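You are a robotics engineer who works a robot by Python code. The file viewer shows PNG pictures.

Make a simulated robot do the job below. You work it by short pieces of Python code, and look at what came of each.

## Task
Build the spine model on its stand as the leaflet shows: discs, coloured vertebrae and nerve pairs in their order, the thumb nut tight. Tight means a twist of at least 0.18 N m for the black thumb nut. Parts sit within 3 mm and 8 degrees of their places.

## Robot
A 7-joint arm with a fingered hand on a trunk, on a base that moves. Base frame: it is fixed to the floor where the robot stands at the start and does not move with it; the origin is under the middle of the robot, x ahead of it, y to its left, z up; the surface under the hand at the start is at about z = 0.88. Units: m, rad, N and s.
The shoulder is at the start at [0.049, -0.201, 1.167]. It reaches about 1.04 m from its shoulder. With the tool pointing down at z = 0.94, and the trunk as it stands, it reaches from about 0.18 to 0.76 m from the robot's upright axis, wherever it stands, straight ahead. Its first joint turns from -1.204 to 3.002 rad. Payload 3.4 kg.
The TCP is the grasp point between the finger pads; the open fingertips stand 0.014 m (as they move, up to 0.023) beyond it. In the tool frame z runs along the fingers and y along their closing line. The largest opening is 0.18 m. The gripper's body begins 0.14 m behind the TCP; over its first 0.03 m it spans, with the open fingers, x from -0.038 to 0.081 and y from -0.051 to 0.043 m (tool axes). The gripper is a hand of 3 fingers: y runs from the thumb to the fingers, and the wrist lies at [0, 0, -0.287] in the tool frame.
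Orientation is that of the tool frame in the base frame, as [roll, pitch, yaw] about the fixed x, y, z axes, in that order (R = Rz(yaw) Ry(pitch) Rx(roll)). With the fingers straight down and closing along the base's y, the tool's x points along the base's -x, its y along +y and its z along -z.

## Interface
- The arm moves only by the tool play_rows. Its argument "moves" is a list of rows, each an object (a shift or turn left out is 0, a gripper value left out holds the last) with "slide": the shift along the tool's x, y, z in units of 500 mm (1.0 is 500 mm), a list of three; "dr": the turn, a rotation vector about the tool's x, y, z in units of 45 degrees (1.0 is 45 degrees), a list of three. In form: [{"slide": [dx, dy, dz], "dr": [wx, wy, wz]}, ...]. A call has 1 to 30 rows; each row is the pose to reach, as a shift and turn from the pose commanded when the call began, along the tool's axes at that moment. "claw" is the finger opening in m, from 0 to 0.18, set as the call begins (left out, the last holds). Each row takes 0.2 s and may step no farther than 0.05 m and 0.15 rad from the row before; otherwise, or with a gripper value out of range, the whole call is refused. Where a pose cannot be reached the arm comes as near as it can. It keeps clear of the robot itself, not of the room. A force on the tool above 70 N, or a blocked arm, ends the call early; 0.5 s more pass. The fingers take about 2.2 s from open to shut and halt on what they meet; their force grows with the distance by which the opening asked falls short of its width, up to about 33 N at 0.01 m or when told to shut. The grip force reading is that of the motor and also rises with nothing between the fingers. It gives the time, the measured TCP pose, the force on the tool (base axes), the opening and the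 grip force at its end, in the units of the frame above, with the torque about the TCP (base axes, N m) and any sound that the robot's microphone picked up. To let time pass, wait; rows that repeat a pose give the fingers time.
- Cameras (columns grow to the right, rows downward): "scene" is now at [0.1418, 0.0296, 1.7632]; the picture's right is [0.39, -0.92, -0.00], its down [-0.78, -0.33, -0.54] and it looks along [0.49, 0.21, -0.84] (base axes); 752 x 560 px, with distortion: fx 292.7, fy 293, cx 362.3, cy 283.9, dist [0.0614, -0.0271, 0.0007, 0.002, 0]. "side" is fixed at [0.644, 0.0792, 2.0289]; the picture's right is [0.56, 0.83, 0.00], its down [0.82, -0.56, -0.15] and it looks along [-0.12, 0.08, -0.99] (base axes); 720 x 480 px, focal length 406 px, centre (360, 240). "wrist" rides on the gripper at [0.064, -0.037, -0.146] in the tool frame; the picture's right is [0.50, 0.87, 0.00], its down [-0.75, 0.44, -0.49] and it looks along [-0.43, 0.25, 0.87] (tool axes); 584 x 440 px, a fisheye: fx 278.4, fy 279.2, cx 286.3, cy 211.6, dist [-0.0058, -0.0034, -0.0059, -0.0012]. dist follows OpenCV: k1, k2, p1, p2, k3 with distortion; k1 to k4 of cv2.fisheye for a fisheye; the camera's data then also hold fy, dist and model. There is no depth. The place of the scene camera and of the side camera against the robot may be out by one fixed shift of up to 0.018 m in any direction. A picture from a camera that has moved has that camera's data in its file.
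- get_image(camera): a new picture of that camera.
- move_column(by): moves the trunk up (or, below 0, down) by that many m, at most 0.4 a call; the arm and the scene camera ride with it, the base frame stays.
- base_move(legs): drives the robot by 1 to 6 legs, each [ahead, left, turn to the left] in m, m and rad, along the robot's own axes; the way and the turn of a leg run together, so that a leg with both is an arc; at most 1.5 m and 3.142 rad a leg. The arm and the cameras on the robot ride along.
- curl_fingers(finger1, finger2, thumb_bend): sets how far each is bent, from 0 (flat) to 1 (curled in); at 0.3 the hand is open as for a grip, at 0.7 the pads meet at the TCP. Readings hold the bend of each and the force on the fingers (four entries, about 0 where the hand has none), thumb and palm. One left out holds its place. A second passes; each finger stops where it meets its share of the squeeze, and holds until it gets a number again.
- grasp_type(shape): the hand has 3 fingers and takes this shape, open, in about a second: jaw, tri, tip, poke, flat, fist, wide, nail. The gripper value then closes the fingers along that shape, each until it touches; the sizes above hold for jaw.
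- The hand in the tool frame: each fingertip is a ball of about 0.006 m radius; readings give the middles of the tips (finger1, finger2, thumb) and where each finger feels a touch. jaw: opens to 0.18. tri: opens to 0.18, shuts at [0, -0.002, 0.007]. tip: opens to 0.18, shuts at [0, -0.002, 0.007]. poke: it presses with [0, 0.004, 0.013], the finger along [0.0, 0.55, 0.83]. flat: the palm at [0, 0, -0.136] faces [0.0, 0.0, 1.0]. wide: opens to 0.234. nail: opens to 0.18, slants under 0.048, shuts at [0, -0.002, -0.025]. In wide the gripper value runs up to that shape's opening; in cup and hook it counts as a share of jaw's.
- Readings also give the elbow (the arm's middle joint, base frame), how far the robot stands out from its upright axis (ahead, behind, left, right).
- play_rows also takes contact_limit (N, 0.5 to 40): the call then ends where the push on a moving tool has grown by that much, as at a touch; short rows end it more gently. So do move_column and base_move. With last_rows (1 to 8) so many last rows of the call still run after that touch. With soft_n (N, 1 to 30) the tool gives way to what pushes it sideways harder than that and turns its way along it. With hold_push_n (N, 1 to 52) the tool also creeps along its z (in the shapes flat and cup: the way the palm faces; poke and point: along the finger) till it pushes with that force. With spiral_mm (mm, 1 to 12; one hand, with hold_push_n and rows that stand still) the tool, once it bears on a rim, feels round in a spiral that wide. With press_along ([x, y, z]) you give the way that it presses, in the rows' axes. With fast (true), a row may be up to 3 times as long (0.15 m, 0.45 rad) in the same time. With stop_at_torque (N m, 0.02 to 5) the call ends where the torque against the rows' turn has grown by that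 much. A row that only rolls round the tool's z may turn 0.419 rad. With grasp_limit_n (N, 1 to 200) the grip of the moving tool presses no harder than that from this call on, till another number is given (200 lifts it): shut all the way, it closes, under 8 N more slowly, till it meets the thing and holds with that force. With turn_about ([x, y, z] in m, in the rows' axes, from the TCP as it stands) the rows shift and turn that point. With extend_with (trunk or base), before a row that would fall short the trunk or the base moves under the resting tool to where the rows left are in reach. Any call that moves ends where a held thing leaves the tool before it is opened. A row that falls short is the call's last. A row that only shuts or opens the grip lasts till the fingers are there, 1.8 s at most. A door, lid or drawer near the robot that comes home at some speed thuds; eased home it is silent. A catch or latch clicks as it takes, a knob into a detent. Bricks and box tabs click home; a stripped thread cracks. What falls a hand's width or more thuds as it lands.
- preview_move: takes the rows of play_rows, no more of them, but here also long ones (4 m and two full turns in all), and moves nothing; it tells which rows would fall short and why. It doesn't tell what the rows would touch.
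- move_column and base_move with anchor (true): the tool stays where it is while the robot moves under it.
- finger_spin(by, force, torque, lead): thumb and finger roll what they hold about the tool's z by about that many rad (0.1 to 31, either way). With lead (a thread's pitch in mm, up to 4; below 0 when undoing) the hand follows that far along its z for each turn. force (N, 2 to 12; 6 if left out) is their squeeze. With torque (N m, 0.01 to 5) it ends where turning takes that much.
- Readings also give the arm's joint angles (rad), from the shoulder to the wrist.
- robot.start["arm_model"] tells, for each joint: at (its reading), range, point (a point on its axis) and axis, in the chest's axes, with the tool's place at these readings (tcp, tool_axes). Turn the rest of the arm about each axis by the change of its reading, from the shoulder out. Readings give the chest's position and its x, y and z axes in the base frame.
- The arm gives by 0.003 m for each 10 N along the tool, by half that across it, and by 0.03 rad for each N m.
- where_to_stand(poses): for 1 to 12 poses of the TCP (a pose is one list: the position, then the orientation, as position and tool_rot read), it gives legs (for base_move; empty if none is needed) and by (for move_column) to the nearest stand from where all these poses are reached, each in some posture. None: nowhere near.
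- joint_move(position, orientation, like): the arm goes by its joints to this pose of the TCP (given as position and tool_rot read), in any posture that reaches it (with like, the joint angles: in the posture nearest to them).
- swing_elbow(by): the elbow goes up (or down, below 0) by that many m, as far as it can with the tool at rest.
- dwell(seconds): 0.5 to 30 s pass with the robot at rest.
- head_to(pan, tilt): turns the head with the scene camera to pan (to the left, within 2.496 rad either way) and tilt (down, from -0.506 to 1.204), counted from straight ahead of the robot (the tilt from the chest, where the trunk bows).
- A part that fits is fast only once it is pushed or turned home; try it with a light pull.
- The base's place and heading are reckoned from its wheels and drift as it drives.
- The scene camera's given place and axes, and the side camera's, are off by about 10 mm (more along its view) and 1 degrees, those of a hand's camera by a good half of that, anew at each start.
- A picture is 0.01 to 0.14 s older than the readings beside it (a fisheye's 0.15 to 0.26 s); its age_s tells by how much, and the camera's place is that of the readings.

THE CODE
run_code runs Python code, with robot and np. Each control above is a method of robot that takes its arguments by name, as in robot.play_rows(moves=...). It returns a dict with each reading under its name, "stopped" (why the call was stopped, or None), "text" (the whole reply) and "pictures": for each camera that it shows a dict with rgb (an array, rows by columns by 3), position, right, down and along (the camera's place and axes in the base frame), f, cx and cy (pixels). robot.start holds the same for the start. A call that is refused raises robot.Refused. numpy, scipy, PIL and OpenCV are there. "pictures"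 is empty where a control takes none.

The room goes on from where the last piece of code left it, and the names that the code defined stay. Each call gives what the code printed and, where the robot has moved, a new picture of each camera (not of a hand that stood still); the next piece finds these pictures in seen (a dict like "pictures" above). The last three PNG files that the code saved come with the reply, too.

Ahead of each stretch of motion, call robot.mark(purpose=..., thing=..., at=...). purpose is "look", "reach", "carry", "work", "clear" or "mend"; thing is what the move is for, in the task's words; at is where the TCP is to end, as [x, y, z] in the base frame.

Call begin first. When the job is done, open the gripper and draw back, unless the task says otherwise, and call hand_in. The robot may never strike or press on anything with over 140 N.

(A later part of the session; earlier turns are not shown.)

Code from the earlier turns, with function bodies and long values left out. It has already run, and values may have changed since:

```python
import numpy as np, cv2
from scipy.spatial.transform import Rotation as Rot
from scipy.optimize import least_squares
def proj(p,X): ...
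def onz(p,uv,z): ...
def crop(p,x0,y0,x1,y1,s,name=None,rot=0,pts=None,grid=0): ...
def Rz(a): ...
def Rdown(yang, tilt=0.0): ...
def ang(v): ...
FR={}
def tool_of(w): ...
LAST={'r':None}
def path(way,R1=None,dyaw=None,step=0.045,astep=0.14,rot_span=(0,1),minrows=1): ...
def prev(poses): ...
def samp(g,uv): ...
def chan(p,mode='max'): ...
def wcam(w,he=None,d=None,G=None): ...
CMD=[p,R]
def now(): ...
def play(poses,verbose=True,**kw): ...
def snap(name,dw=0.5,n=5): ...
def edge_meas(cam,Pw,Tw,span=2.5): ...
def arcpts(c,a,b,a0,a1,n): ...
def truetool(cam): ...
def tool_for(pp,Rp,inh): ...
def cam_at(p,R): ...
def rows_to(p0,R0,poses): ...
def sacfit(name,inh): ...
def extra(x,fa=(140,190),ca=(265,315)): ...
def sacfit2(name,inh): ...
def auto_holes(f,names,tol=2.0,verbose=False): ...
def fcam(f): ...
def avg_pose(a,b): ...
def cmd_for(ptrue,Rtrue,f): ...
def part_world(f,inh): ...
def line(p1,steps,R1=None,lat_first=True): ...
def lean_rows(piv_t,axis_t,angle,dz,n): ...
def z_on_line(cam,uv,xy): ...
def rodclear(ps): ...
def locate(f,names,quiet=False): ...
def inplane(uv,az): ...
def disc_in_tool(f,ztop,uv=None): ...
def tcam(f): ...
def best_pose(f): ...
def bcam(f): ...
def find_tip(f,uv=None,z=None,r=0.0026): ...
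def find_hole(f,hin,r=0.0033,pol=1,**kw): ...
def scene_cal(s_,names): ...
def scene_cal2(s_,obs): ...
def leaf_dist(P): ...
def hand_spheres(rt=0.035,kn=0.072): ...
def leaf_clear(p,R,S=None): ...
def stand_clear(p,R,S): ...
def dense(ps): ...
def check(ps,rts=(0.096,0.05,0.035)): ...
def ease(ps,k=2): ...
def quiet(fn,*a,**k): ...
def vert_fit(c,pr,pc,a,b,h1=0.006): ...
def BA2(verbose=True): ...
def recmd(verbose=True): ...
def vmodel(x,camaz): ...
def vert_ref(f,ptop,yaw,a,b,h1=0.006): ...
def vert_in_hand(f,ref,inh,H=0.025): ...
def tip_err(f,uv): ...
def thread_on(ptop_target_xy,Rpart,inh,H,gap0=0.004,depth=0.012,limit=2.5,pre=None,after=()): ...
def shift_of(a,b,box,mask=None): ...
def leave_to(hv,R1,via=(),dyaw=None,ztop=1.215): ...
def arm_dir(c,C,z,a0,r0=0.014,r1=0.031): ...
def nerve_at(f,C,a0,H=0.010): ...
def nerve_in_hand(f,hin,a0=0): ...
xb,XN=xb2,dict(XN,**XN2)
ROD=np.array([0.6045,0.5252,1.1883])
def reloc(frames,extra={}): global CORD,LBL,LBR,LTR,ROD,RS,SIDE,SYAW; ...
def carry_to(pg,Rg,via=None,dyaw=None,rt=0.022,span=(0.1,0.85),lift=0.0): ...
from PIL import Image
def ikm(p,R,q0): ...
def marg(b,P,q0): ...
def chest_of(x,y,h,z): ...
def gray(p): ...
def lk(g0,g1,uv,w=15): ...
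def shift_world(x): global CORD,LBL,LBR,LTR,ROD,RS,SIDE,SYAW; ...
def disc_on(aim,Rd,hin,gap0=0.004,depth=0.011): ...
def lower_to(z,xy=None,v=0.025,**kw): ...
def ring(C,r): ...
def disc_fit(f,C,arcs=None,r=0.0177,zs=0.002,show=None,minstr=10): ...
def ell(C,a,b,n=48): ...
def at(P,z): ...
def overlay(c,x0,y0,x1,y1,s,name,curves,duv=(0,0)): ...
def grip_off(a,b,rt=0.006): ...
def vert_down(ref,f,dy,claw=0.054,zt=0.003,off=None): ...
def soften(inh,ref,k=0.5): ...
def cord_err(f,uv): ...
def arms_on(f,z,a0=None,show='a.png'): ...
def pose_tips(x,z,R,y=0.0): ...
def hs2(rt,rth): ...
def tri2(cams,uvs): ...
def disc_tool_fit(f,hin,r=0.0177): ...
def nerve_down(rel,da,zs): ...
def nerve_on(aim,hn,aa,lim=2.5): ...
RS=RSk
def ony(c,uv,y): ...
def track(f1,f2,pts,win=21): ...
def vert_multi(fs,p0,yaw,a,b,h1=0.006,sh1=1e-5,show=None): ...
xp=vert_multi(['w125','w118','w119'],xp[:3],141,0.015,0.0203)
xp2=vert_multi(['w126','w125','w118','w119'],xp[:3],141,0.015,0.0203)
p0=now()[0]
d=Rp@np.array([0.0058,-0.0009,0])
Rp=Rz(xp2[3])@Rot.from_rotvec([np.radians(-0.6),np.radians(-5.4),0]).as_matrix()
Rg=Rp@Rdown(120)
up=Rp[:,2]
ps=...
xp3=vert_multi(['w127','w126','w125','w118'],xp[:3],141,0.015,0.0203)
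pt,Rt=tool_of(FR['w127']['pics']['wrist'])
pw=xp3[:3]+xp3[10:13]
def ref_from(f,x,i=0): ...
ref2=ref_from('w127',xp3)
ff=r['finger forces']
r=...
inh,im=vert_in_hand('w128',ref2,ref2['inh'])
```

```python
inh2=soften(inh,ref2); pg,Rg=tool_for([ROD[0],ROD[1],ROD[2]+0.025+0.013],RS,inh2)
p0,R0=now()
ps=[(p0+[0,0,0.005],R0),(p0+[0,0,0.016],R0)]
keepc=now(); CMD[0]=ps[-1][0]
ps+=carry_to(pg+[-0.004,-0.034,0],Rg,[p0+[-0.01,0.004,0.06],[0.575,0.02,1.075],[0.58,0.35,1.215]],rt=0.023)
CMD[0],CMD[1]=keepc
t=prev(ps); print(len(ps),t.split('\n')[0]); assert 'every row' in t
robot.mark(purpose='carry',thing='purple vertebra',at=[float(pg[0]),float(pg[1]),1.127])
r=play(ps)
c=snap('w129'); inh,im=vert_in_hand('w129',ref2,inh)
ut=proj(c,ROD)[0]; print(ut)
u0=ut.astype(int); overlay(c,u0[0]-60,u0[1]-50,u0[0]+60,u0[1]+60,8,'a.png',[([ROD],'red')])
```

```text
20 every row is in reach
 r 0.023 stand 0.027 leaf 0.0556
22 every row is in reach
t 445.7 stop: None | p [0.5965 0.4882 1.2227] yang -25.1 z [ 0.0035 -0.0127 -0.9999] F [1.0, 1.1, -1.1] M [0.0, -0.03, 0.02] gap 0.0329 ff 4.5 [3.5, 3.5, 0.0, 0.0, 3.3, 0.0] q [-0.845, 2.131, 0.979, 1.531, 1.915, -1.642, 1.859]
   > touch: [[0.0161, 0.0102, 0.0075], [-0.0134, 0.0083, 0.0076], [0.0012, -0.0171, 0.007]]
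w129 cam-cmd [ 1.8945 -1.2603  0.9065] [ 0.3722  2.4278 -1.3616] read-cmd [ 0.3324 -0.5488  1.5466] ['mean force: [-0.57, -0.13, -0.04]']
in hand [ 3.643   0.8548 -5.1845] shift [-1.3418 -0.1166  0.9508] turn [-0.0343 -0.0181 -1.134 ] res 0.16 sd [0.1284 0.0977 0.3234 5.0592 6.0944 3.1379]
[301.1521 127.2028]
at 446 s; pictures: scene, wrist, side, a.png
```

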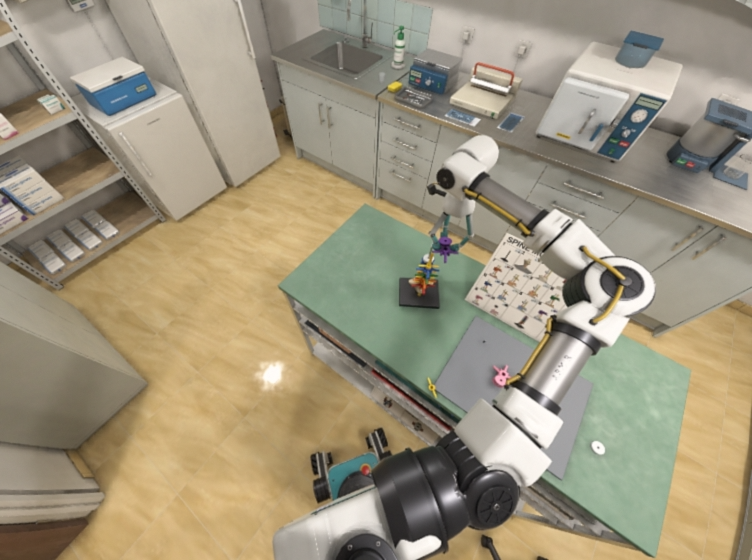

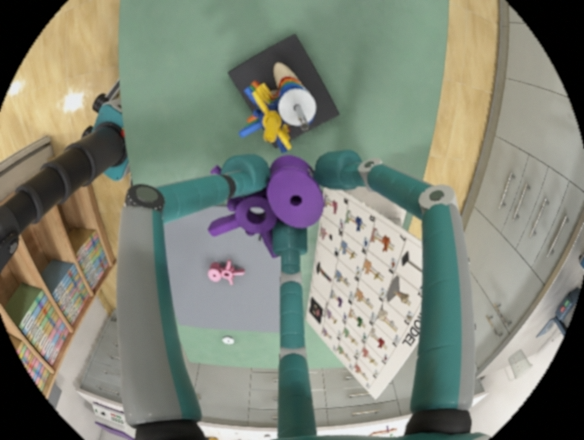

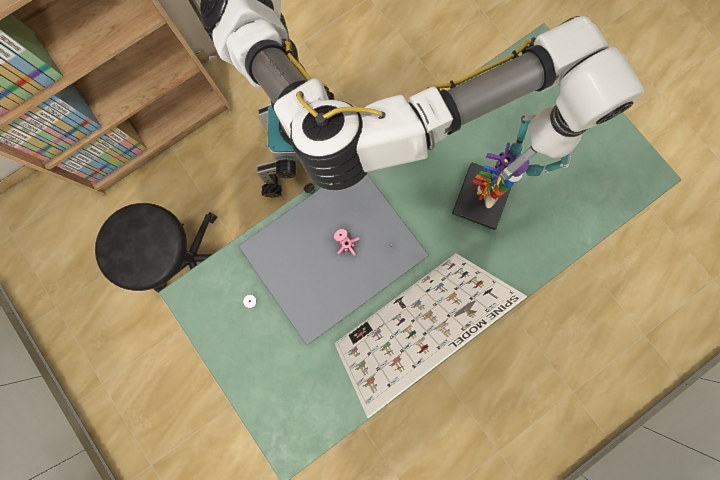

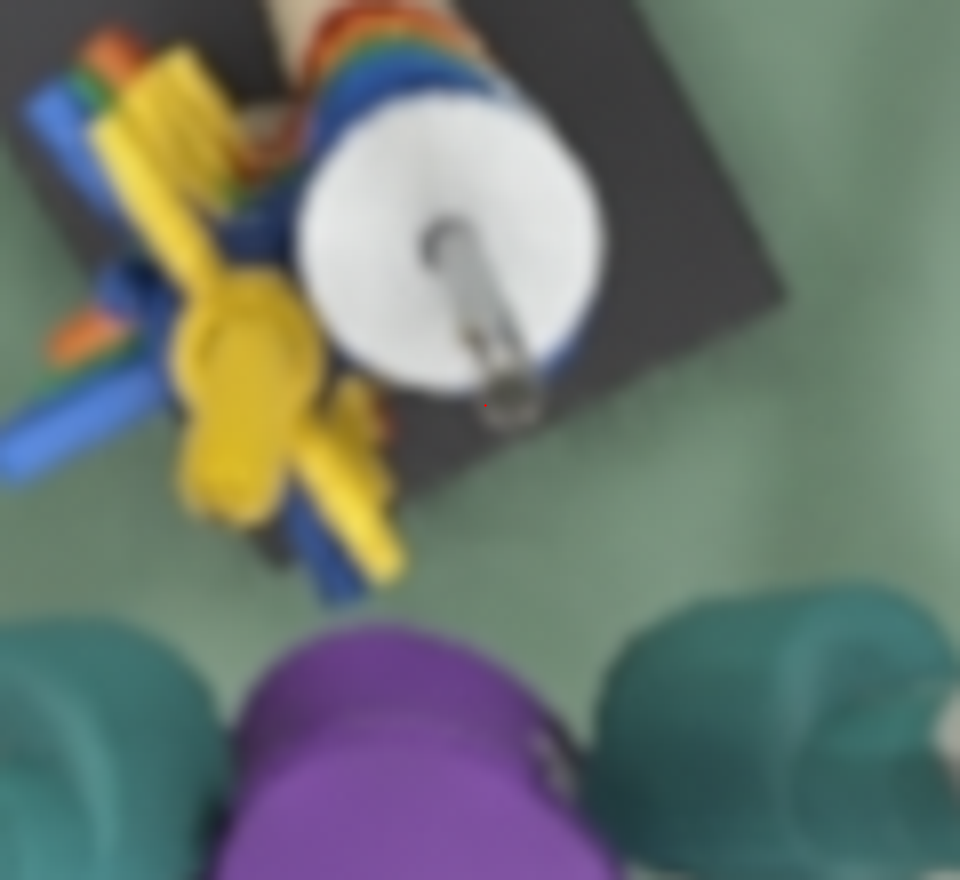

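```python
e=tip_err('w129',(304.5,126.75))
def white_c(f,C,r=0.0177):
    c=wcam(FR[f]['pics']['wrist']); pt,Rt=tool_of(FR[f]['pics']['wrist']); C=np.array(C,float); wh=c['rgb'].astype(float).min(2)
    az=np.radians(np.arange(0,360,5)); P0_=r*np.c_[np.cos(az),np.sin(az),0*az]; T0_=np.c_[-np.sin(az),np.cos(az),0*az]
    for k in range(6):
        P=C+P0_; u=proj(c,P); t=proj(c,P+1e-4*T0_)-u; t/=np.linalg.norm(t,axis=1)[:,None]; n=np.c_[t[:,1],-t[:,0]]; n*=np.sign(((u-u.mean(0))*n).sum(1))[:,None]
        s=np.linspace(-4,4,81); tg=[]; wt=[]
        for ui,ni in zip(u,n):
            y=samp(wh,ui+s[:,None]*ni); hi=y[:8].mean(); lo=y[-8:].mean(); g=-np.gradient(y,s); g=np.clip(g-0.4*g.max(),0,None)
            tg.append(ui+ni*(g*s).sum()/max(g.sum(),1e-6)); wt.append(float(hi>150 and hi-lo>40))
        tg=np.array(tg); wt=np.array(wt)
        so=least_squares(lambda y:wt*((proj(c,P+[y[0],y[1],0])-tg)*n).sum(1)/0.15,[0,0],loss='cauchy',x_scale=1e-3); C=C+[so.x[0],so.x[1],0]
    print(f,'white',C,'n',wt.sum(),'res %.2f'%np.median(np.abs(so.fun[wt>0])*0.15)); return C,C-pt,proj(c,C+P0_)[wt>0]
Cw,relw,_=white_c('w129',[ROD[0]+0.001,ROD[1],1.107])
c=wcam(FR['w129']['pics']['wrist']); tipoff=(onz(c,(304.5,126.75),ROD[2])-Cw)[:2]; print('tip - disc centre',tipoff*1e3)
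inh2=soften(inh,ref2); aim=ROD+0.3*e+0.7*np.array([0.0006,0.0028,0]); print((aim-ROD)*1e3)
pg,Rg=tool_for([aim[0],aim[1],ROD[2]+0.025+0.005],RS,inh2)
p0,R0=now(); r=play(ease(path([[pg[0]+0.1*(p0[0]-pg[0]),pg[1]+0.1*(p0[1]-pg[1]),p0[2]-0.002],pg],Rg,step=0.016,rot_span=(0,0.6)),1))
c=snap('w130',0); inh,im=vert_in_hand('w130',ref2,inh); inh2=soften(inh,ref2)
Cw2,relw2,pts=white_c('w130',Cw); pt,Rt=tool_of(FR['w130']['pics']['wrist'])
hb=Rt@(inh2[0]+inh2[1]@[0,0,-0.025]); print('tip - hole bottom',(relw2[:2]+tipoff-hb[:2])*1e3)
im=crop(c,235,110,350,240,8,'a.png',pts=pts)
```

```text
tip seen, in commanded coordinates, minus ROD [0.2162 1.9798 0.    ]
w129 white [0.6039 0.5259 1.107 ] n 70.0 res 0.10
tip - disc centre [ 1.0819 -0.648 ]
[0.4849 2.554  0.    ]
t 447.6 stop: None | p [0.6014 0.5241 1.2127] yang -24.6 z [ 0.0071 -0.0099 -0.9999] F [0.4, -0.2, -0.4] M [-0.04, -0.03, 0.0] gap 0.0328 ff 4.7 [3.5, 3.5, 0.0, 0.1, 3.2, 0.0] q [-0.876, 2.236, 0.929, 1.433, 1.965, -1.571, 1.822]
   > touch: [[0.0171, 0.0098, 0.0065], [-0.0146, 0.0091, 0.0065], [0.0013, -0.0171, 0.0071]]
w130 cam-cmd [-0.7341 -1.5108  0.2044] [-0.5451  0.9325  0.0687] read-cmd [ 0.3283 -0.1492 -0.0195] []
in hand [ 3.5558  0.899  -5.0052] shift [-1.2881 -0.0328  0.7725] turn [ 0.1154 -0.1988 -1.2008] res 0.17 sd [0.1266 0.1004 0.3204 5.0776 6.1681 3.3037]
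w130 white [0.6019 0.5271 1.107 ] n 60.0 res 0.12
tip - hole bottom [0.3761 0.8981]
at 448 s; pictures: scene, wrist, side, a.png
```

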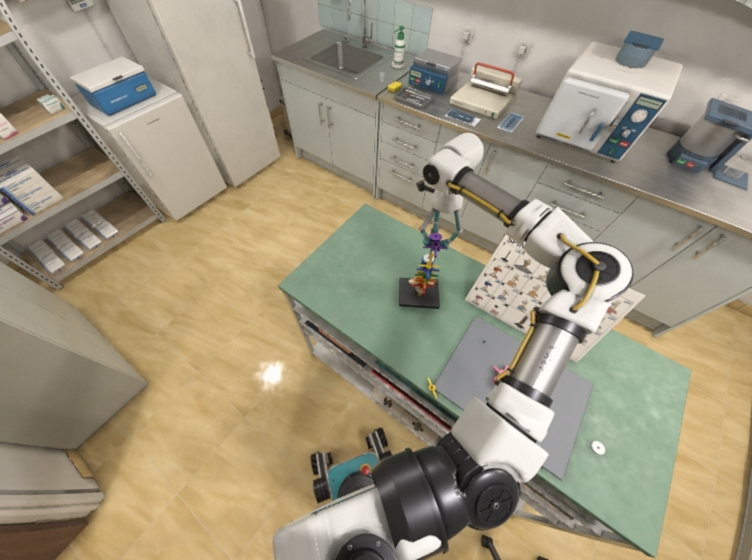

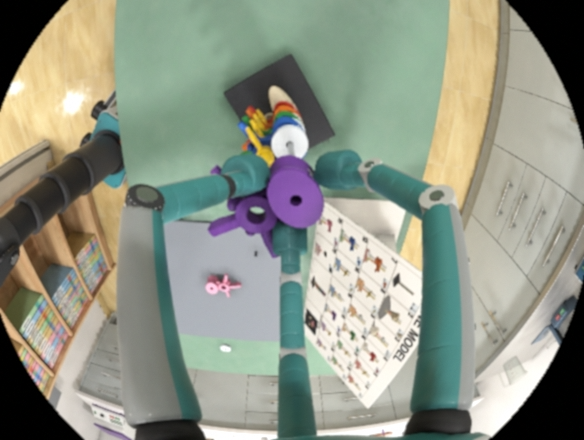

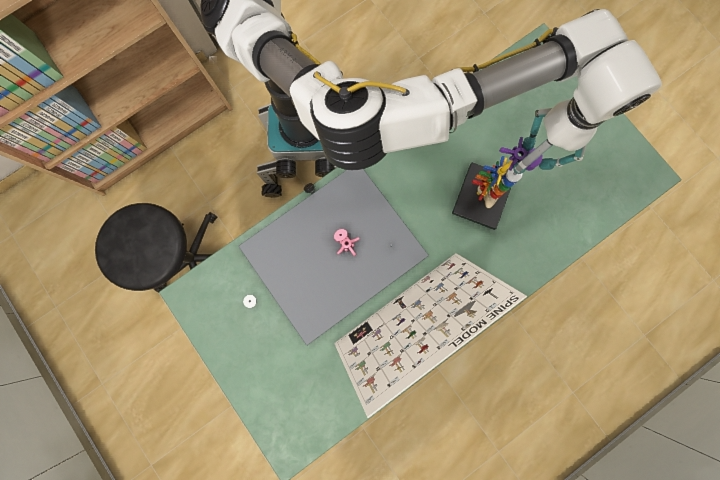

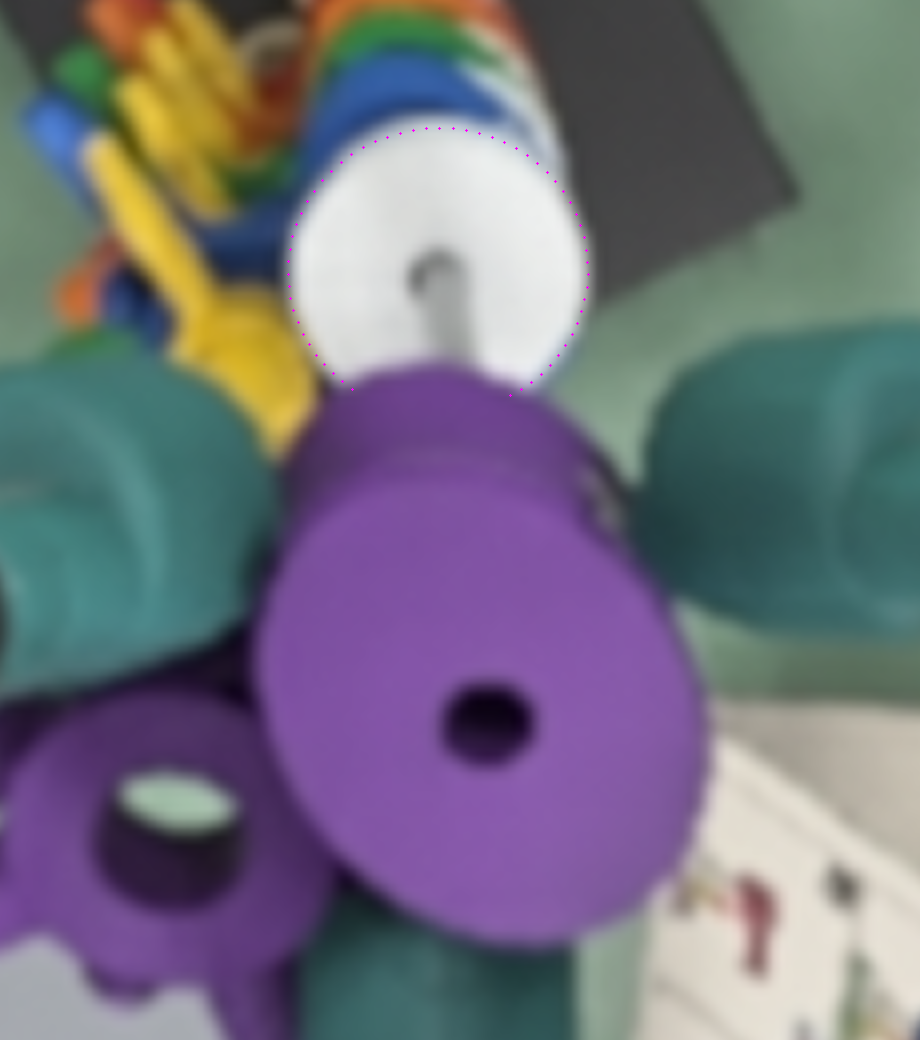

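```python
xy=now()[0][:2]+[0.0002,0.0007]
r=play(line(xy,[0.0012]+[0.0016]*9),contact_limit=2.5)
if not r['stopped']:
    r=play(line(xy,[0.004]*11),contact_limit=3)
c=snap('w131',0); inh,im=vert_in_hand('w131',ref2,inh); Image.fromarray(np.array(im)).save('a.png')
```

```text
t 450.0 stop: None | p [0.6008 0.5237 1.1981] yang -24.6 z [ 0.0071 -0.0099 -0.9999] F [-0.3, -0.3, -1.5] M [0.0, 0.01, -0.02] gap 0.0319 ff 4.1 [3.8, 3.1, 0.0, 0.0, 3.5, 0.0] q [-0.892, 2.229, 0.918, 1.45, 1.957, -1.543, 1.829]
   > touch: [[0.0161, 0.0102, 0.007], [-0.0154, 0.0084, 0.0068], [0.0014, -0.0164, 0.0077]]
t 452.6 stop: None | p [0.6018 0.5259 1.1549] yang -24.6 z [ 0.0053 -0.009  -0.9999] F [-0.3, -0.4, -0.7] M [0.03, 0.02, -0.02] gap 0.0319 ff 4.7 [4.1, 3.1, 0.0, 0.0, 3.3, 0.0] q [-0.899, 2.234, 0.822, 1.489, 1.967, -1.431, 1.831]
   > touch: [[0.0163, 0.0104, 0.0067], [-0.0151, 0.0096, 0.0074], [0.0011, -0.0169, 0.0075]]
w131 cam-cmd [ 0.8612 -1.9748  0.1947] [-1.7427  0.9424  1.3495] read-cmd [0.5283 0.9508 1.7805] []
in hand [ 3.7851  0.5923 -5.3828] shift [-1.3349 -0.4174  1.1455] turn [-1.081  -0.1461 -0.0712] res 0.30 sd [0.1335 0.0987 0.3084 5.7368 5.9304 3.2445]
at 453 s; pictures: scene, wrist, side, a.png
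```

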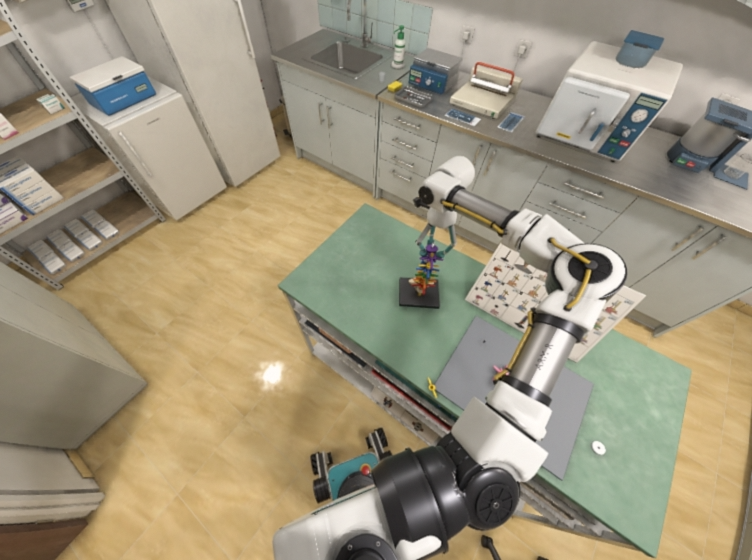

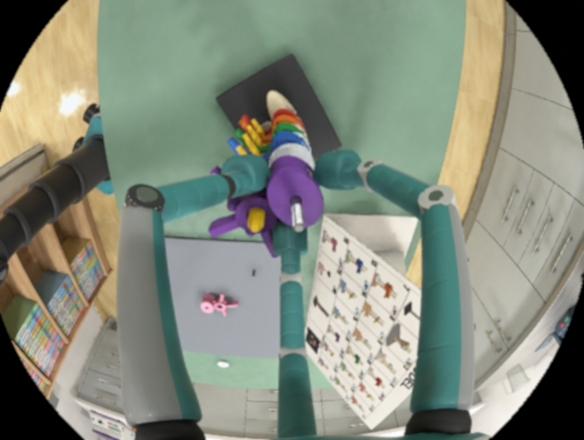

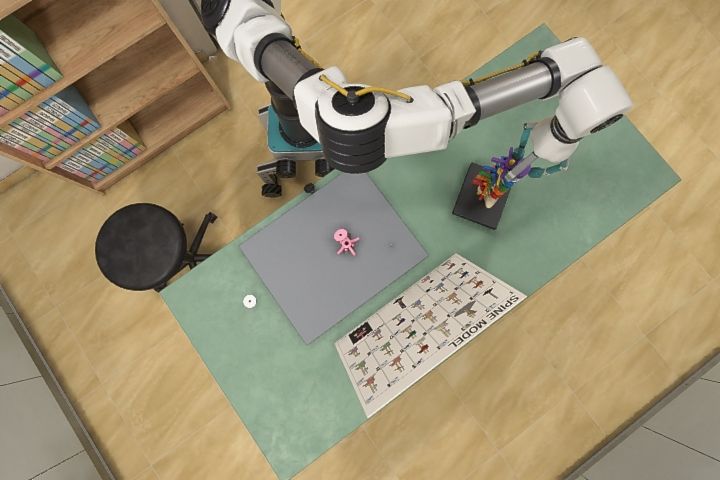

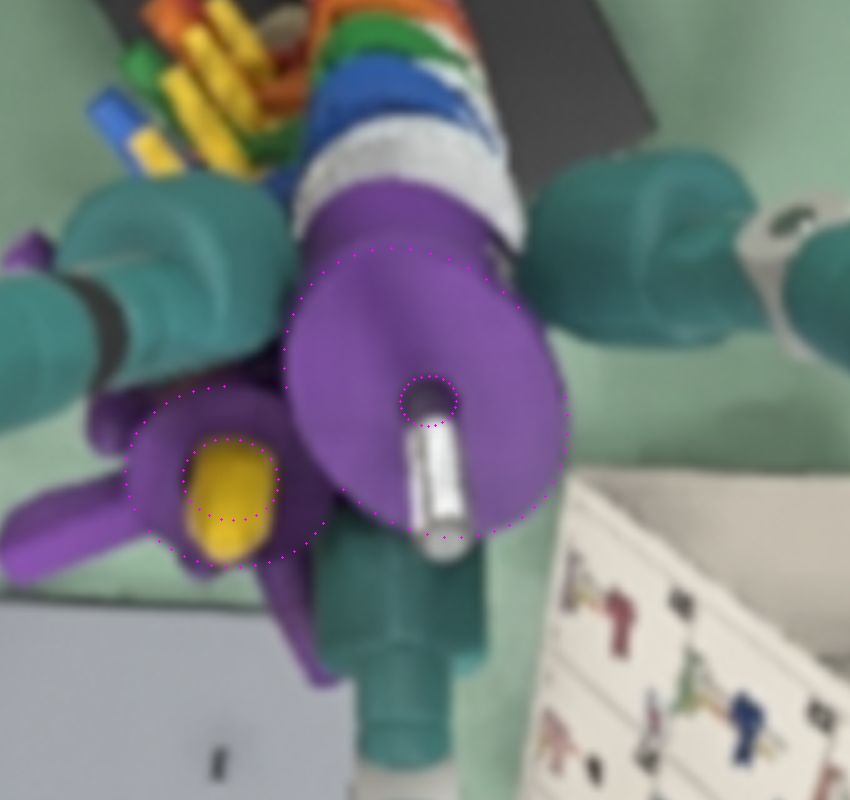

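```python
r=lower_to(1.134)
r=play(line(now()[0],[0.0014]*9),contact_limit=3)
c=snap('w132',0); inh,im=vert_in_hand('w132',ref2,inh)
print('top z',LAST['r']['position'][2]-inh[0][2])
```

```text
t 453.6 stop: None | p [0.6014 0.5241 1.1343] yang -24.6 z [ 0.0071 -0.0099 -0.9999] F [1.0, -0.6, -0.9] M [-0.02, -0.01, -0.03] gap 0.0319 ff 4.7 [4.2, 3.3, 0.0, 0.1, 3.3, 0.0] q [-0.92, 2.227, 0.81, 1.501, 1.953, -1.398, 1.836]
   > touch: [[0.0159, 0.01, 0.0068], [-0.0153, 0.0088, 0.0069], [0.0019, -0.0163, 0.0073]]
t 455.8 stop: stopped in row 8: the force on the tool changed by as much as was asked; the commanded pose now lies on the row's line, as far along as the tool got | p [0.6002 0.5249 1.1272] yang -24.6 z [ 0.0053 -0.009  -0.9999] F [-0.9, -0.2, 1.1] M [-0.01, -0.01, -0.01] gap 0.032 ff 5.4 [5.4, 4.3, 0.0, 0.0, 4.6, 0.1] q [-0.93, 2.229, 0.805, 1.504, 1.951, -1.382, 1.84]
   > touch: [[0.0158, 0.0097, 0.0065], [-0.0149, 0.0101, 0.0073], [0.0012, -0.0167, 0.0069]]
   > stopped in row 8: the force on the tool changed by as much as was asked; the commanded pose now lies on the row's line, as far along as the tool got
   cmd now [0.6015 0.5254 1.1269] moved by [0.1858 0.4218 5.4732] [0.0589 0.2251 0.0147] fit 0.97
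w132 cam-cmd [ 0.121  -0.9937  1.5365] [-1.7718  1.0004  1.1609] read-cmd [-1.2575 -0.471   0.3268] []
in hand [ 3.2928  0.6815 -5.4453] shift [-0.9516 -0.0966  1.2116] turn [-0.5713  0.3957 -0.4023] res 0.19 sd [0.1357 0.0952 0.3177 5.0016 6.8783 3.1299]
top z 1.1326452769586324
at 456 s; pictures: scene, wrist, side
```

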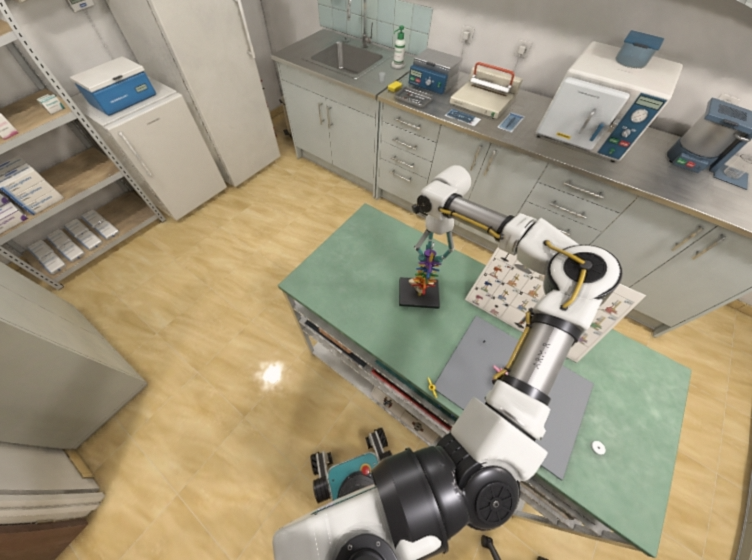

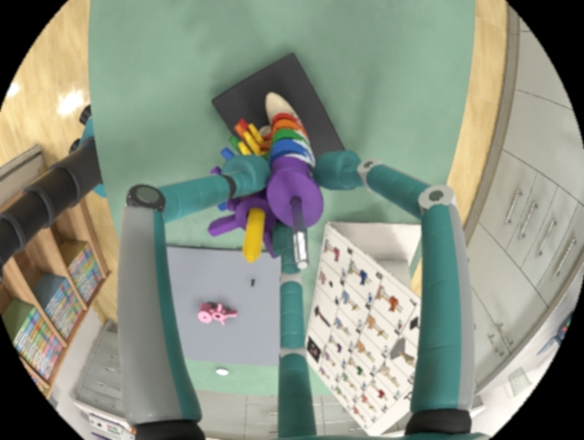

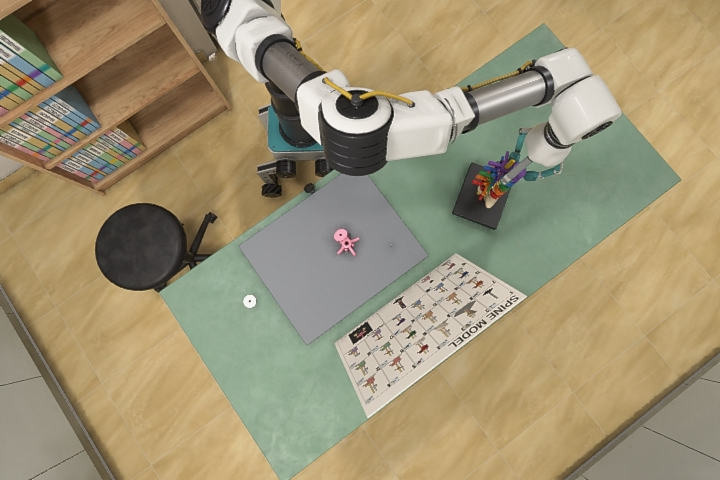

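```python
robot.mark(purpose='clear',thing='purple vertebra',at=[float(v) for v in now()[0]+[0,0,0.001]])
r=play([(now()[0]+[0,0,0.0006],now()[1]),(now()[0]+[0,0,0.001],now()[1])],claw=0.048)
c=snap('w133',0); inh,im=vert_in_hand('w133',ref2,inh)
pt,Rt=tool_of(FR['w133']['pics']['wrist']); Rpp=Rt@inh[1]; print('purple',pt+Rt@inh[0],'yaw',ang(Rpp[:,0]),'z',Rpp[:,2])
# which stored frames see nE and the nut well
rows=[]
for f in FR:
    if 'wrist' not in FR[f]['pics']: continue
    try: k=int(f[1:])
    except: continue
    if k<76: continue
    c=wcam(FR[f]['pics']['wrist'])
    u=proj(c,XN['nE'])[0]; v=proj(c,[0.29,0.125,0.89])[0]
    rows.append((f,np.round(u),round(np.linalg.norm(c['position']-XN['nE']),3),np.round(v),round(np.linalg.norm(c['position']-[0.29,0.125,0.89]),3)))
for x_ in rows: print(x_)
```

```text
t 457.5 stop: None | p [0.6014 0.5249 1.1294] yang -24.6 z [ 0.0053 -0.009  -0.9999] F [0.4, 0.3, -0.8] M [-0.02, 0.01, 0.0] gap 0.0483 ff 0.0 [0.0, 0.0, 0.1, 0.0, 0.0, 0.0] q [-0.929, 2.229, 0.805, 1.503, 1.953, -1.384, 1.838]
w133 cam-cmd [ 2.1069 -1.4256  1.2913] [0.0925 1.566  0.7432] read-cmd [-0.0575 -0.471   1.5268] []
in hand [ 2.6545  1.1896 -4.5424] shift [-0.6498  0.672   0.3179] turn [-1.0882 -0.0159 -1.2447] res 0.21 sd [0.1186 0.0784 0.2668 5.305  5.5734 2.7356]
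purple [0.6057 0.5259 1.1337] yaw -145.56051530492658 z [ 0.0126 -0.0154  0.9998]
('w76', array([101.,   1.]), np.float64(0.203), array([ -4., 131.]), np.float64(0.298))
('w77', array([122.,   4.]), np.float64(0.221), array([ 14., 122.]), np.float64(0.31))
('w78', array([122.,   4.]), np.float64(0.221), array([ 13., 122.]), np.float64(0.31))
('w79', array([142., 212.]), np.float64(0.63), array([148., 267.]), np.float64(0.721))
('w80', array([136., 229.]), np.float64(0.632), array([144., 281.]), np.float64(0.729))
('w81', array([108., 268.]), np.float64(0.544), array([124., 321.]), np.float64(0.655))
('w82', array([496., -88.]), np.float64(0.53), array([ 458., -100.]), np.float64(0.395))
('w83', array([503., -74.]), np.float64(0.509), array([ 477., -100.]), np.float64(0.365))
('w84', array([503., -74.]), np.float64(0.509), array([ 477., -100.]), np.float64(0.365))
('w85', array([143., 205.]), np.float64(0.625), array([149., 261.]), np.float64(0.713))
('w86', array([143., 230.]), np.float64(0.63), array([152., 283.]), np.float64(0.726))
('w87', array([135., 240.]), np.float64(0.602), array([146., 294.]), np.float64(0.702))
('w88', array([115., 273.]), np.float64(0.537), array([133., 326.]), np.float64(0.648))
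('w89', array([115., 273.]), np.float64(0.536), array([133., 326.]), np.float64(0.647))
('w90', array([ 73., -80.]), np.float64(0.398), array([ 86., -22.]), np.float64(0.281))
('w91', array([ 62., -76.]), np.float64(0.376), array([ 60., -23.]), np.float64(0.253))
('w92', array([ 62., -76.]), np.float64(0.376), array([ 60., -23.]), np.float64(0.253))
('w93', array([114.,  55.]), np.float64(0.595), array([65., 96.]), np.float64(0.68))
('w94', array([93., 58.]), np.float64(0.538), array([ 44., 105.]), np.float64(0.632))
('w95', array([60., 61.]), np.float64(0.472), array([ 14., 116.]), np.float64(0.577))
('w96', array([61., 62.]), np.float64(0.472), array([ 15., 117.]), np.float64(0.577))
('w97', array([ 6., 48.]), np.float64(0.363), array([-16., 165.]), np.float64(0.432))
('w98', array([-11.,  50.]), np.float64(0.345), array([-30., 174.]), np.float64(0.417))
('w99', array([ 1., 47.]), np.float64(0.355), array([-20., 168.]), np.float64(0.424))
('w100', array([142., 211.]), np.float64(0.63), array([148., 266.]), np.float64(0.72))
('w101', array([139., 228.]), np.float64(0.624), array([146., 281.]), np.float64(0.721))
('w102', array([117., 260.]), np.float64(0.549), array([130., 314.]), np.float64(0.658))
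('w103', array([117., 260.]), np.float64(0.55), array([131., 314.]), np.float64(0.658))
('w104', array([525., 182.]), np.float64(0.399), array([518.,  57.]), np.float64(0.343))
('w105', array([553., 206.]), np.float64(0.369), array([555.,  68.]), np.float64(0.307))
('w106', array([544., 198.]), np.float64(0.38), array([543.,  65.]), np.float64(0.32))
('w107', array([145., 206.]), np.float64(0.632), array([151., 262.]), np.float64(0.719))
('w108', array([142., 225.]), np.float64(0.634), array([150., 278.]), np.float64(0.73))
('w109', array([135., 235.]), np.float64(0.605), array([145., 289.]), np.float64(0.705))
('w110', array([122., 255.]), np.float64(0.559), array([136., 309.]), np.float64(0.666))
('w111', array([122., 255.]), np.float64(0.558), array([136., 309.]), np.float64(0.665))
('w112', array([-46., 146.]), np.float64(0.568), array([-14., 204.]), np.float64(0.47))
('w113', array([-57., 157.]), np.float64(0.556), array([-28., 219.]), np.float64(0.456))
('w114', array([-57., 156.]), np.float64(0.555), array([-28., 218.]), np.float64(0.455))
('w115', array([114.,  49.]), np.float64(0.593), array([63., 89.]), np.float64(0.678))
('w116', array([94., 50.]), np.float64(0.536), array([43., 96.]), np.float64(0.629))
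('w117', array([76., 50.]), np.float64(0.495), array([ 26., 101.]), np.float64(0.594))
('w118', array([ 145., -105.]), np.float64(0.561), array([ 80., -89.]), np.float64(0.452))
('w119', array([150., -87.]), np.float64(0.549), array([ 78., -80.]), np.float64(0.437))
('w120', array([141., 212.]), np.float64(0.633), array([147., 266.]), np.float64(0.724))
('w121', array([142., 224.]), np.float64(0.632), array([149., 277.]), np.float64(0.727))
('w122', array([139., 227.]), np.float64(0.625), array([147., 280.]), np.float64(0.722))
('w123', array([124., 250.]), np.float64(0.571), array([136., 304.]), np.float64(0.676))
('w124', array([125., 249.]), np.float64(0.572), array([136., 303.]), np.float64(0.677))
('w125', array([ 20., 266.]), np.float64(0.688), array([ 69., 304.]), np.float64(0.612))
('w126', array([ 13., 274.]), np.float64(0.675), array([ 63., 315.]), np.float64(0.598))
('w127', array([  7., 281.]), np.float64(0.659), array([ 58., 324.]), np.float64(0.583))
('w128', array([  7., 281.]), np.float64(0.659), array([ 58., 324.]), np.float64(0.582))
('w129', array([142., 203.]), np.float64(0.628), array([148., 259.]), np.float64(0.716))
('w130', array([141., 219.]), np.float64(0.638), array([147., 272.]), np.float64(0.733))
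('w131', array([129., 234.]), np.float64(0.596), array([138., 288.]), np.float64(0.697))
('w132', array([124., 242.]), np.float64(0.579), array([135., 296.]), np.float64(0.683))
('w133', array([124., 242.]), np.float64(0.581), array([134., 296.]), np.float64(0.684))
at 457 s; pictures: scene, wrist, side
```

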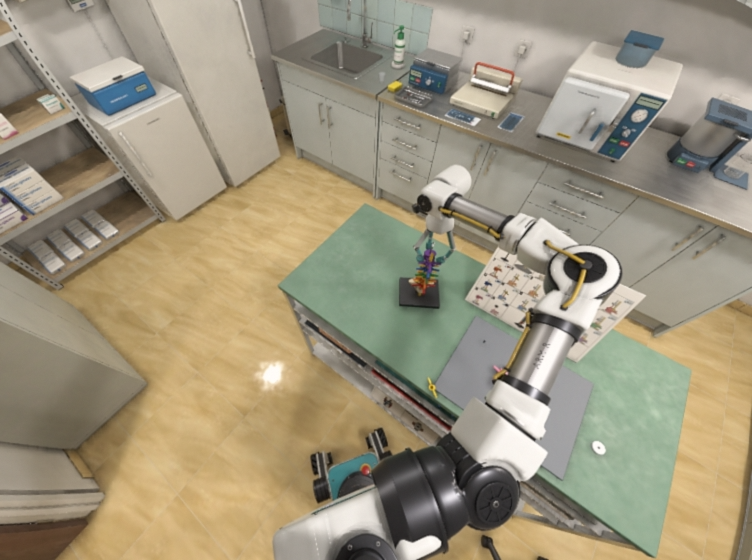

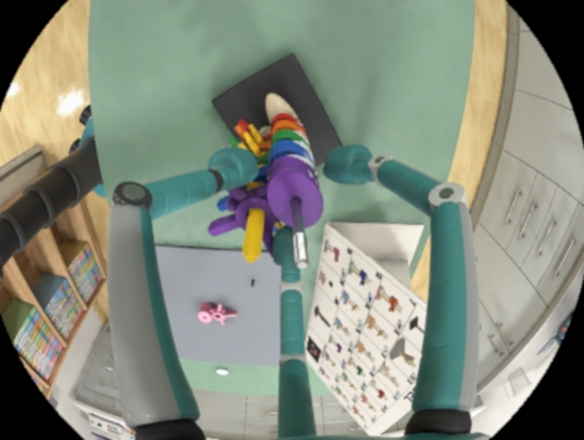

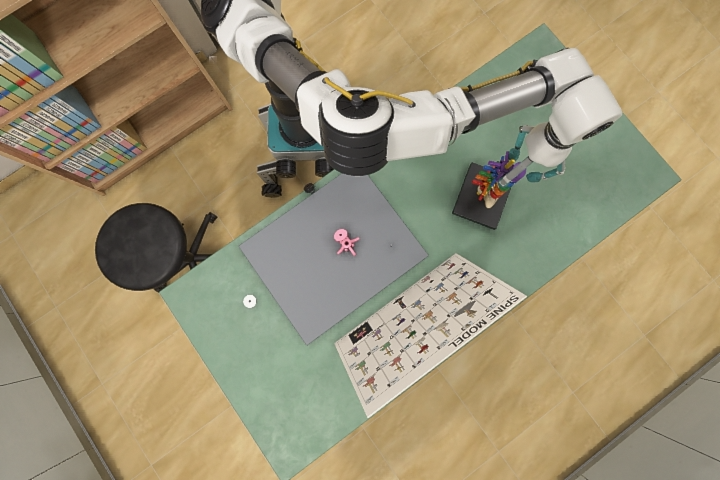

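```python
def cropat(f,P,h=30,s=6,cam='wrist'):
    c=wcam(FR[f]['pics'][cam]) if cam=='wrist' else FR[f]['pics'][cam]
    u=proj(c,P)[0]; u0=np.round(u).astype(int); A=np.pad(c['rgb'].astype('uint8'),((100,100),(100,100),(0,0)))
    im=Image.fromarray(A[100+u0[1]-h:100+u0[1]+h,100+u0[0]-h:100+u0[0]+h]).resize((2*h*s,2*h*s),Image.BICUBIC)
    from PIL import ImageDraw
    d=ImageDraw.Draw(im); d.text((4,4),'%s %d,%d'%(f,u0[0]-h,u0[1]-h),fill=(255,0,0)); x,y=(u-u0+h+0.5)*s; d.ellipse([x-2,y-2,x+2,y+2],outline=(255,0,0)); return np.array(im)
fs=['w44','w46','w47','w52','w104','w105','w117','w95']
for f in fs:
    c=wcam(FR[f]['pics']['wrist']); print(f,c['position'],proj(c,XN['nE'])[0],np.linalg.norm(c['position']-XN['nE']))
ims=[cropat(f,XN['nE'],36,6) for f in fs]
Image.fromarray(np.vstack([np.hstack(ims[:4]),np.hstack(ims[4:])])).save('a.png')
fs2=['w44','w46','w47','w52','w104','w105','w117','w77']
ims=[cropat(f,[0.29,0.125,0.89],24,9) for f in fs2]
Image.fromarray(np.vstack([np.hstack(ims[:4]),np.hstack(ims[4:])])).save('b.png')
```

```text
w44 [0.2944 0.3244 1.0744] [214.7897  76.5681] 0.193435247318239
w46 [0.2959 0.3227 1.0668] [214.8242  75.5468] 0.1855766003472863
w47 [0.2969 0.3222 1.067 ] [217.4302  74.1783] 0.18563534286082936
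w52 [0.4168 0.1696 1.1497] [437.7923  84.6237] 0.3066619083673328
w104 [0.531  0.0527 1.1237] [524.9385 181.6996] 0.3987907926497867
w105 [0.5301 0.049  1.0651] [553.1675 205.9924] 0.3686997294943069
w117 [0.5106 0.5372 1.2571] [76.0445 50.3626] 0.49499856918259927
w95 [0.5098 0.5415 1.2229] [60.4889 61.3381] 0.47190969565913415
at 457 s; pictures: a.png, b.png
```

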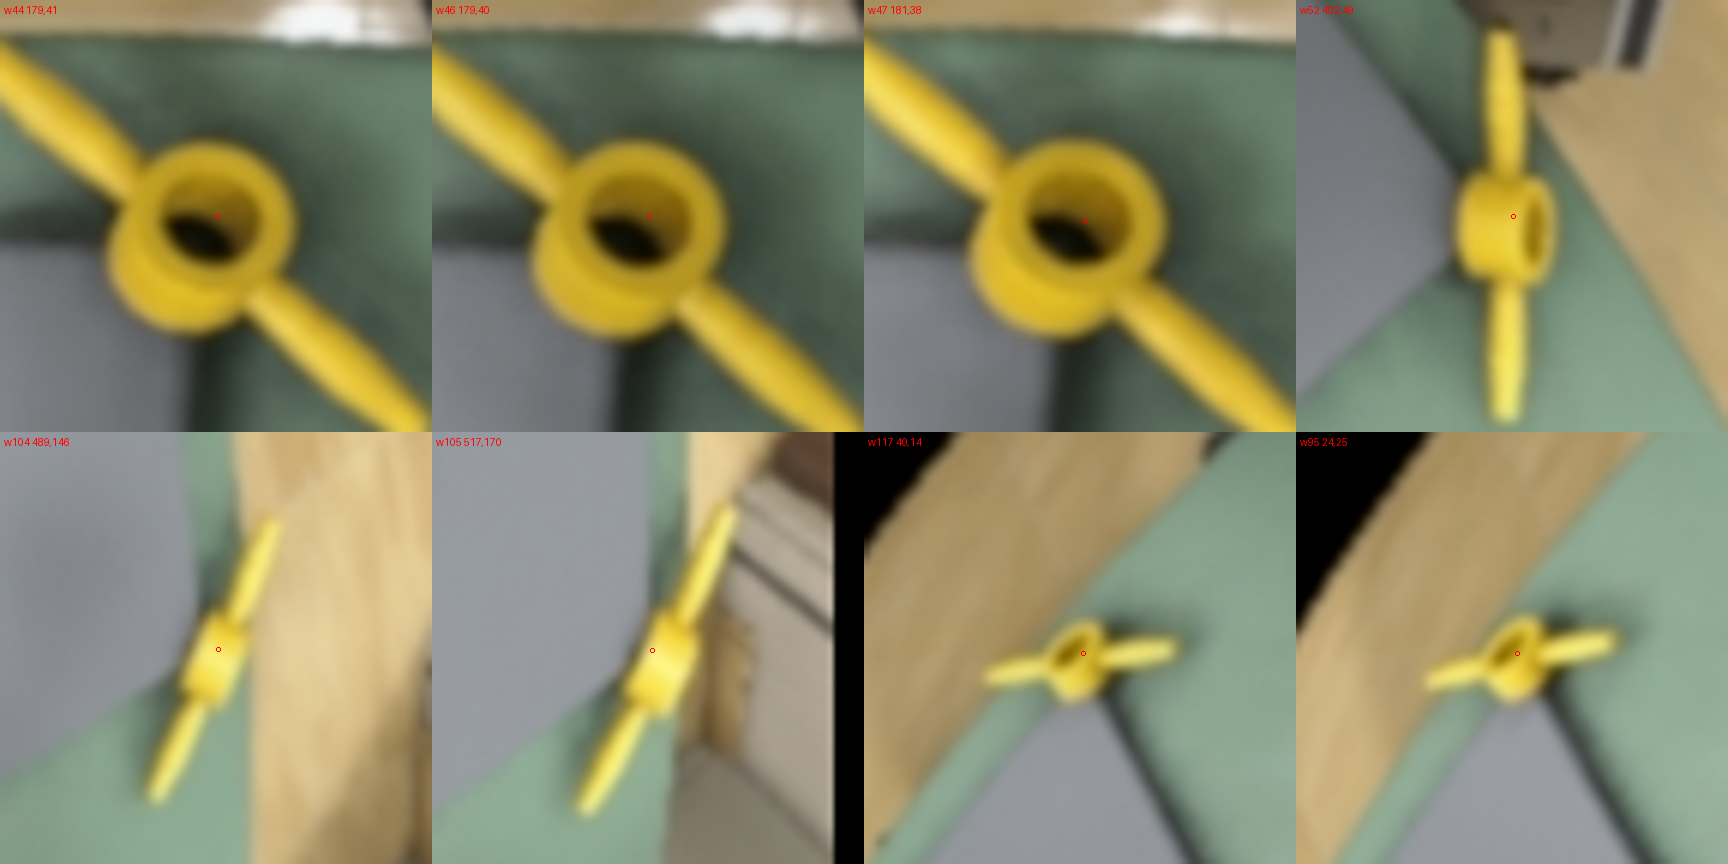

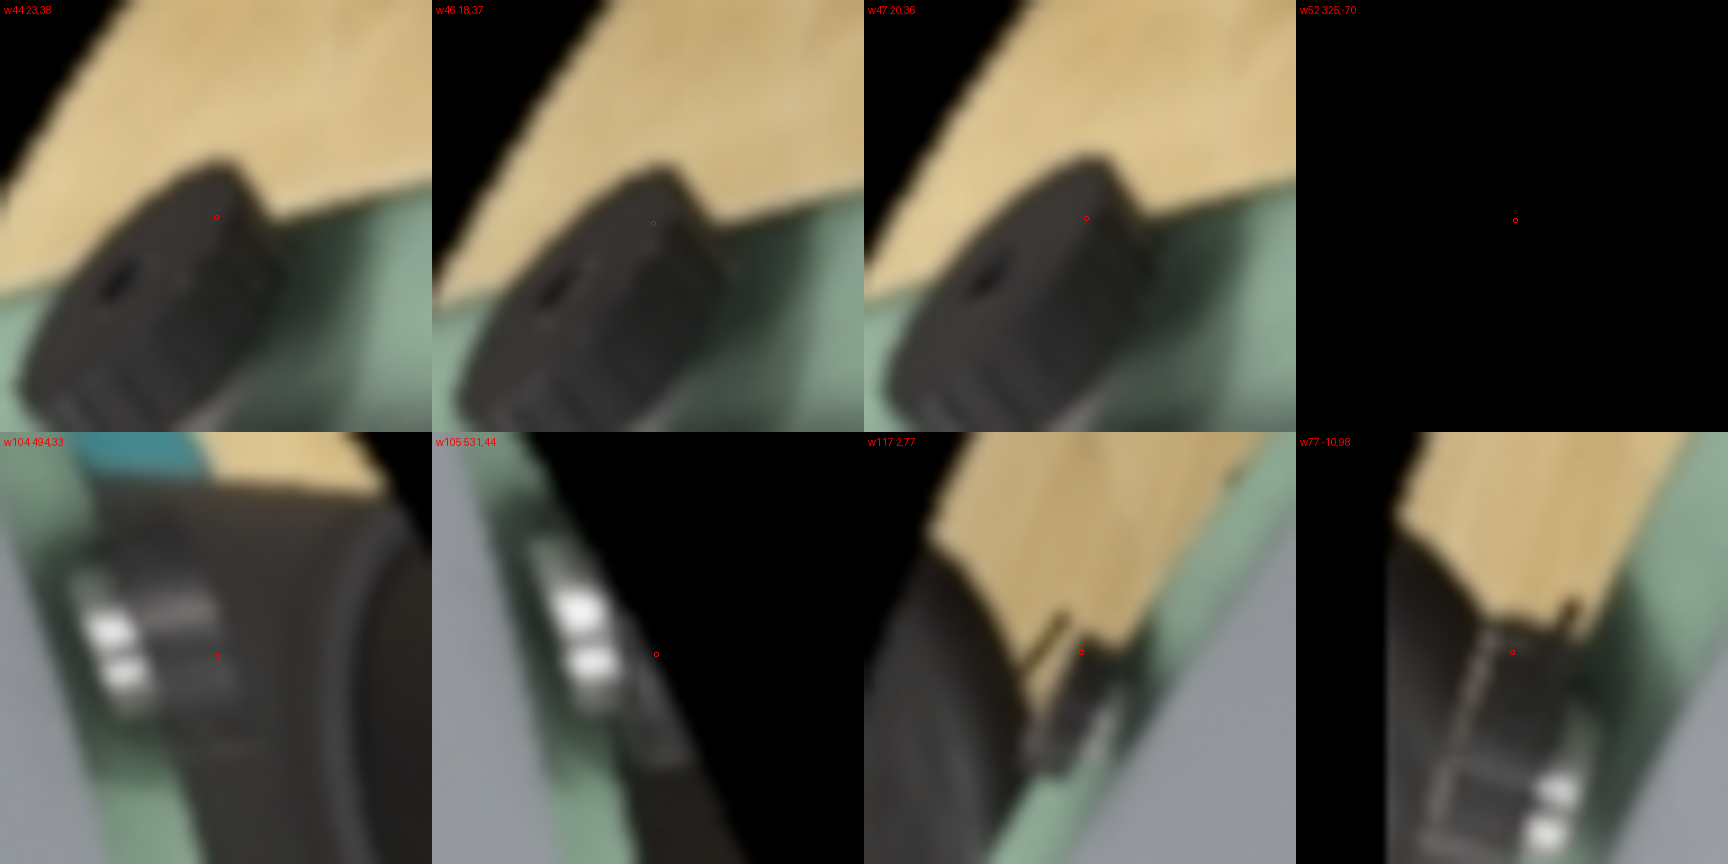

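```python
def nerve_pose(x):
    return x[:3],Rz(x[3])@Rot.from_rotvec([0,x[5],0]).as_matrix()@Rot.from_rotvec([x[4],0,0]).as_matrix()   # part x along arms, z ring axis
def nerve_sil(p,R,cp,ro=0.0095,ri=0.0058,H=0.010):
    """visible outline points and tangents"""
    v=R.T@(cp-p); s=np.sign(v[2]); az0=np.arctan2(v[1],v[0]); P=[];T=[]
    for a in np.radians(np.arange(0,360,10)):
        d=np.array([np.cos(a),np.sin(a),0]); t=np.array([-d[1],d[0],0]); facing=d@v[:3]>ro
        P.append(d*ri+[0,0,s*H/2]);T.append(t)
        if abs(d[0])>0.9: continue
        if facing: P.append(d*ro-[0,0,s*H/2])
        else: P.append(d*ro+[0,0,s*H/2])
        T.append(t)
    return p+np.array(P)@R.T,np.array(T)@R.T
def arm_pts(c,p,R):
    g=chan(c,'yel'); out=[]
    for t in np.r_[np.linspace(-0.031,-0.016,6),np.linspace(0.016,0.031,6)]:
        u=proj(c,p+t*R[:,0])[0]; d=proj(c,p+(t+1e-4)*R[:,0])[0]-u; d/=np.linalg.norm(d); n=np.array([d[1],-d[0]])
        sc=0.008/np.linalg.norm(c['position']-p)*280; s=np.linspace(-sc,sc,61); y=samp(g,u+s[:,None]*n); w=np.clip(y-0.5*(y.max()+max(y[:4].mean(),y[-4:].mean())),0,None)
        if w.sum()>0 and y.max()-max(y[:4].mean(),y[-4:].mean())>25: out.append((t,u+n*(w*s).sum()/w.sum(),n))
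    return out
def nerve_multi(fs,x0,show=None,so_=0.001):
    cs=[wcam(FR[f]['pics']['wrist']) for f in fs]; n=len(fs); x=np.r_[x0[:6],np.zeros(3*n)]
    for k in range(8):
        M=[]
        for i,c in enumerate(cs):
            p,R=nerve_pose(x); p=p+x[6+3*i:9+3*i]; P,T_=nerve_sil(p,R,c['position']); u,nrm,off,stg=edge_meas(c,P,T_,3 if k<4 else 1.6)
            M.append(((P-p)@R,u+nrm*off[:,None],nrm,np.clip(stg/20,0,1)*(stg>6),arm_pts(c,p,R)))
        def fun(y):
            o=[]
            for i,(c,(Pm,tg,nr,w,A)) in enumerate(zip(cs,M)):
                p,R=nerve_pose(y); p=p+y[6+3*i:9+3*i]
                o.append(w*((proj(c,p+Pm@R.T)-tg)*nr).sum(1)/0.3); o.append([(proj(c,p+t*R[:,0])[0]-u)@n_/0.3 for t,u,n_ in A])
            return np.concatenate(o+[y[6:]/so_])
        so=least_squares(fun,x,loss='cauchy',x_scale=1e-3); x=so.x
    p,R=nerve_pose(x); print('centre',p,'arms %.1f roll %.1f pitch %.1f'%tuple(np.degrees(x[3:6])),'axis',R[:,2],'offs',np.round(x[6:]*1e3,1),'cost %.0f'%so.cost)
    if show:
        ims=[]
        for i,(f,c) in enumerate(zip(fs,cs)):
            q=p+x[6+3*i:9+3*i]; u=proj(c,np.r_[nerve_sil(q,R,c['position'])[0],[q+t*R[:,0] for t in np.linspace(-0.035,0.035,15)]]); u0=np.round(proj(c,q)[0]).astype(int)
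            im=cropat(f,q,36,6).copy()
            for a in ((u-u0+36+0.5)*6).astype(int):
                if 0<a[0]<431 and 0<a[1]<431: im[a[1]-1:a[1]+1,a[0]-1:a[0]+1]=(0,0,255)
            ims.append(im)
        while len(ims)%3: ims.append(ims[0]*0)
        Image.fromarray(np.vstack([np.hstack(ims[k:k+3]) for k in range(0,len(ims),3)])).save(show)
    return x
xn=nerve_multi(['w44','w47','w52','w104','w117','w95'],np.r_[0.307,0.281,0.890,np.radians([53,-40,0])],'a.png',0.0015)
```

```text
centre [0.3083 0.2789 0.8855] arms 54.3 roll -40.2 pitch 2.9 axis [-0.5019  0.4077  0.7628] offs [ 0.5 -0.  -0.2  0.1 -0.2 -0.7  4.2 -1.2 10.4  0.5  5.2  1.1 -1.3 -0.1  0.2 -1.2  0.9 -0.3] cost 111
at 457 s; pictures: a.png
```

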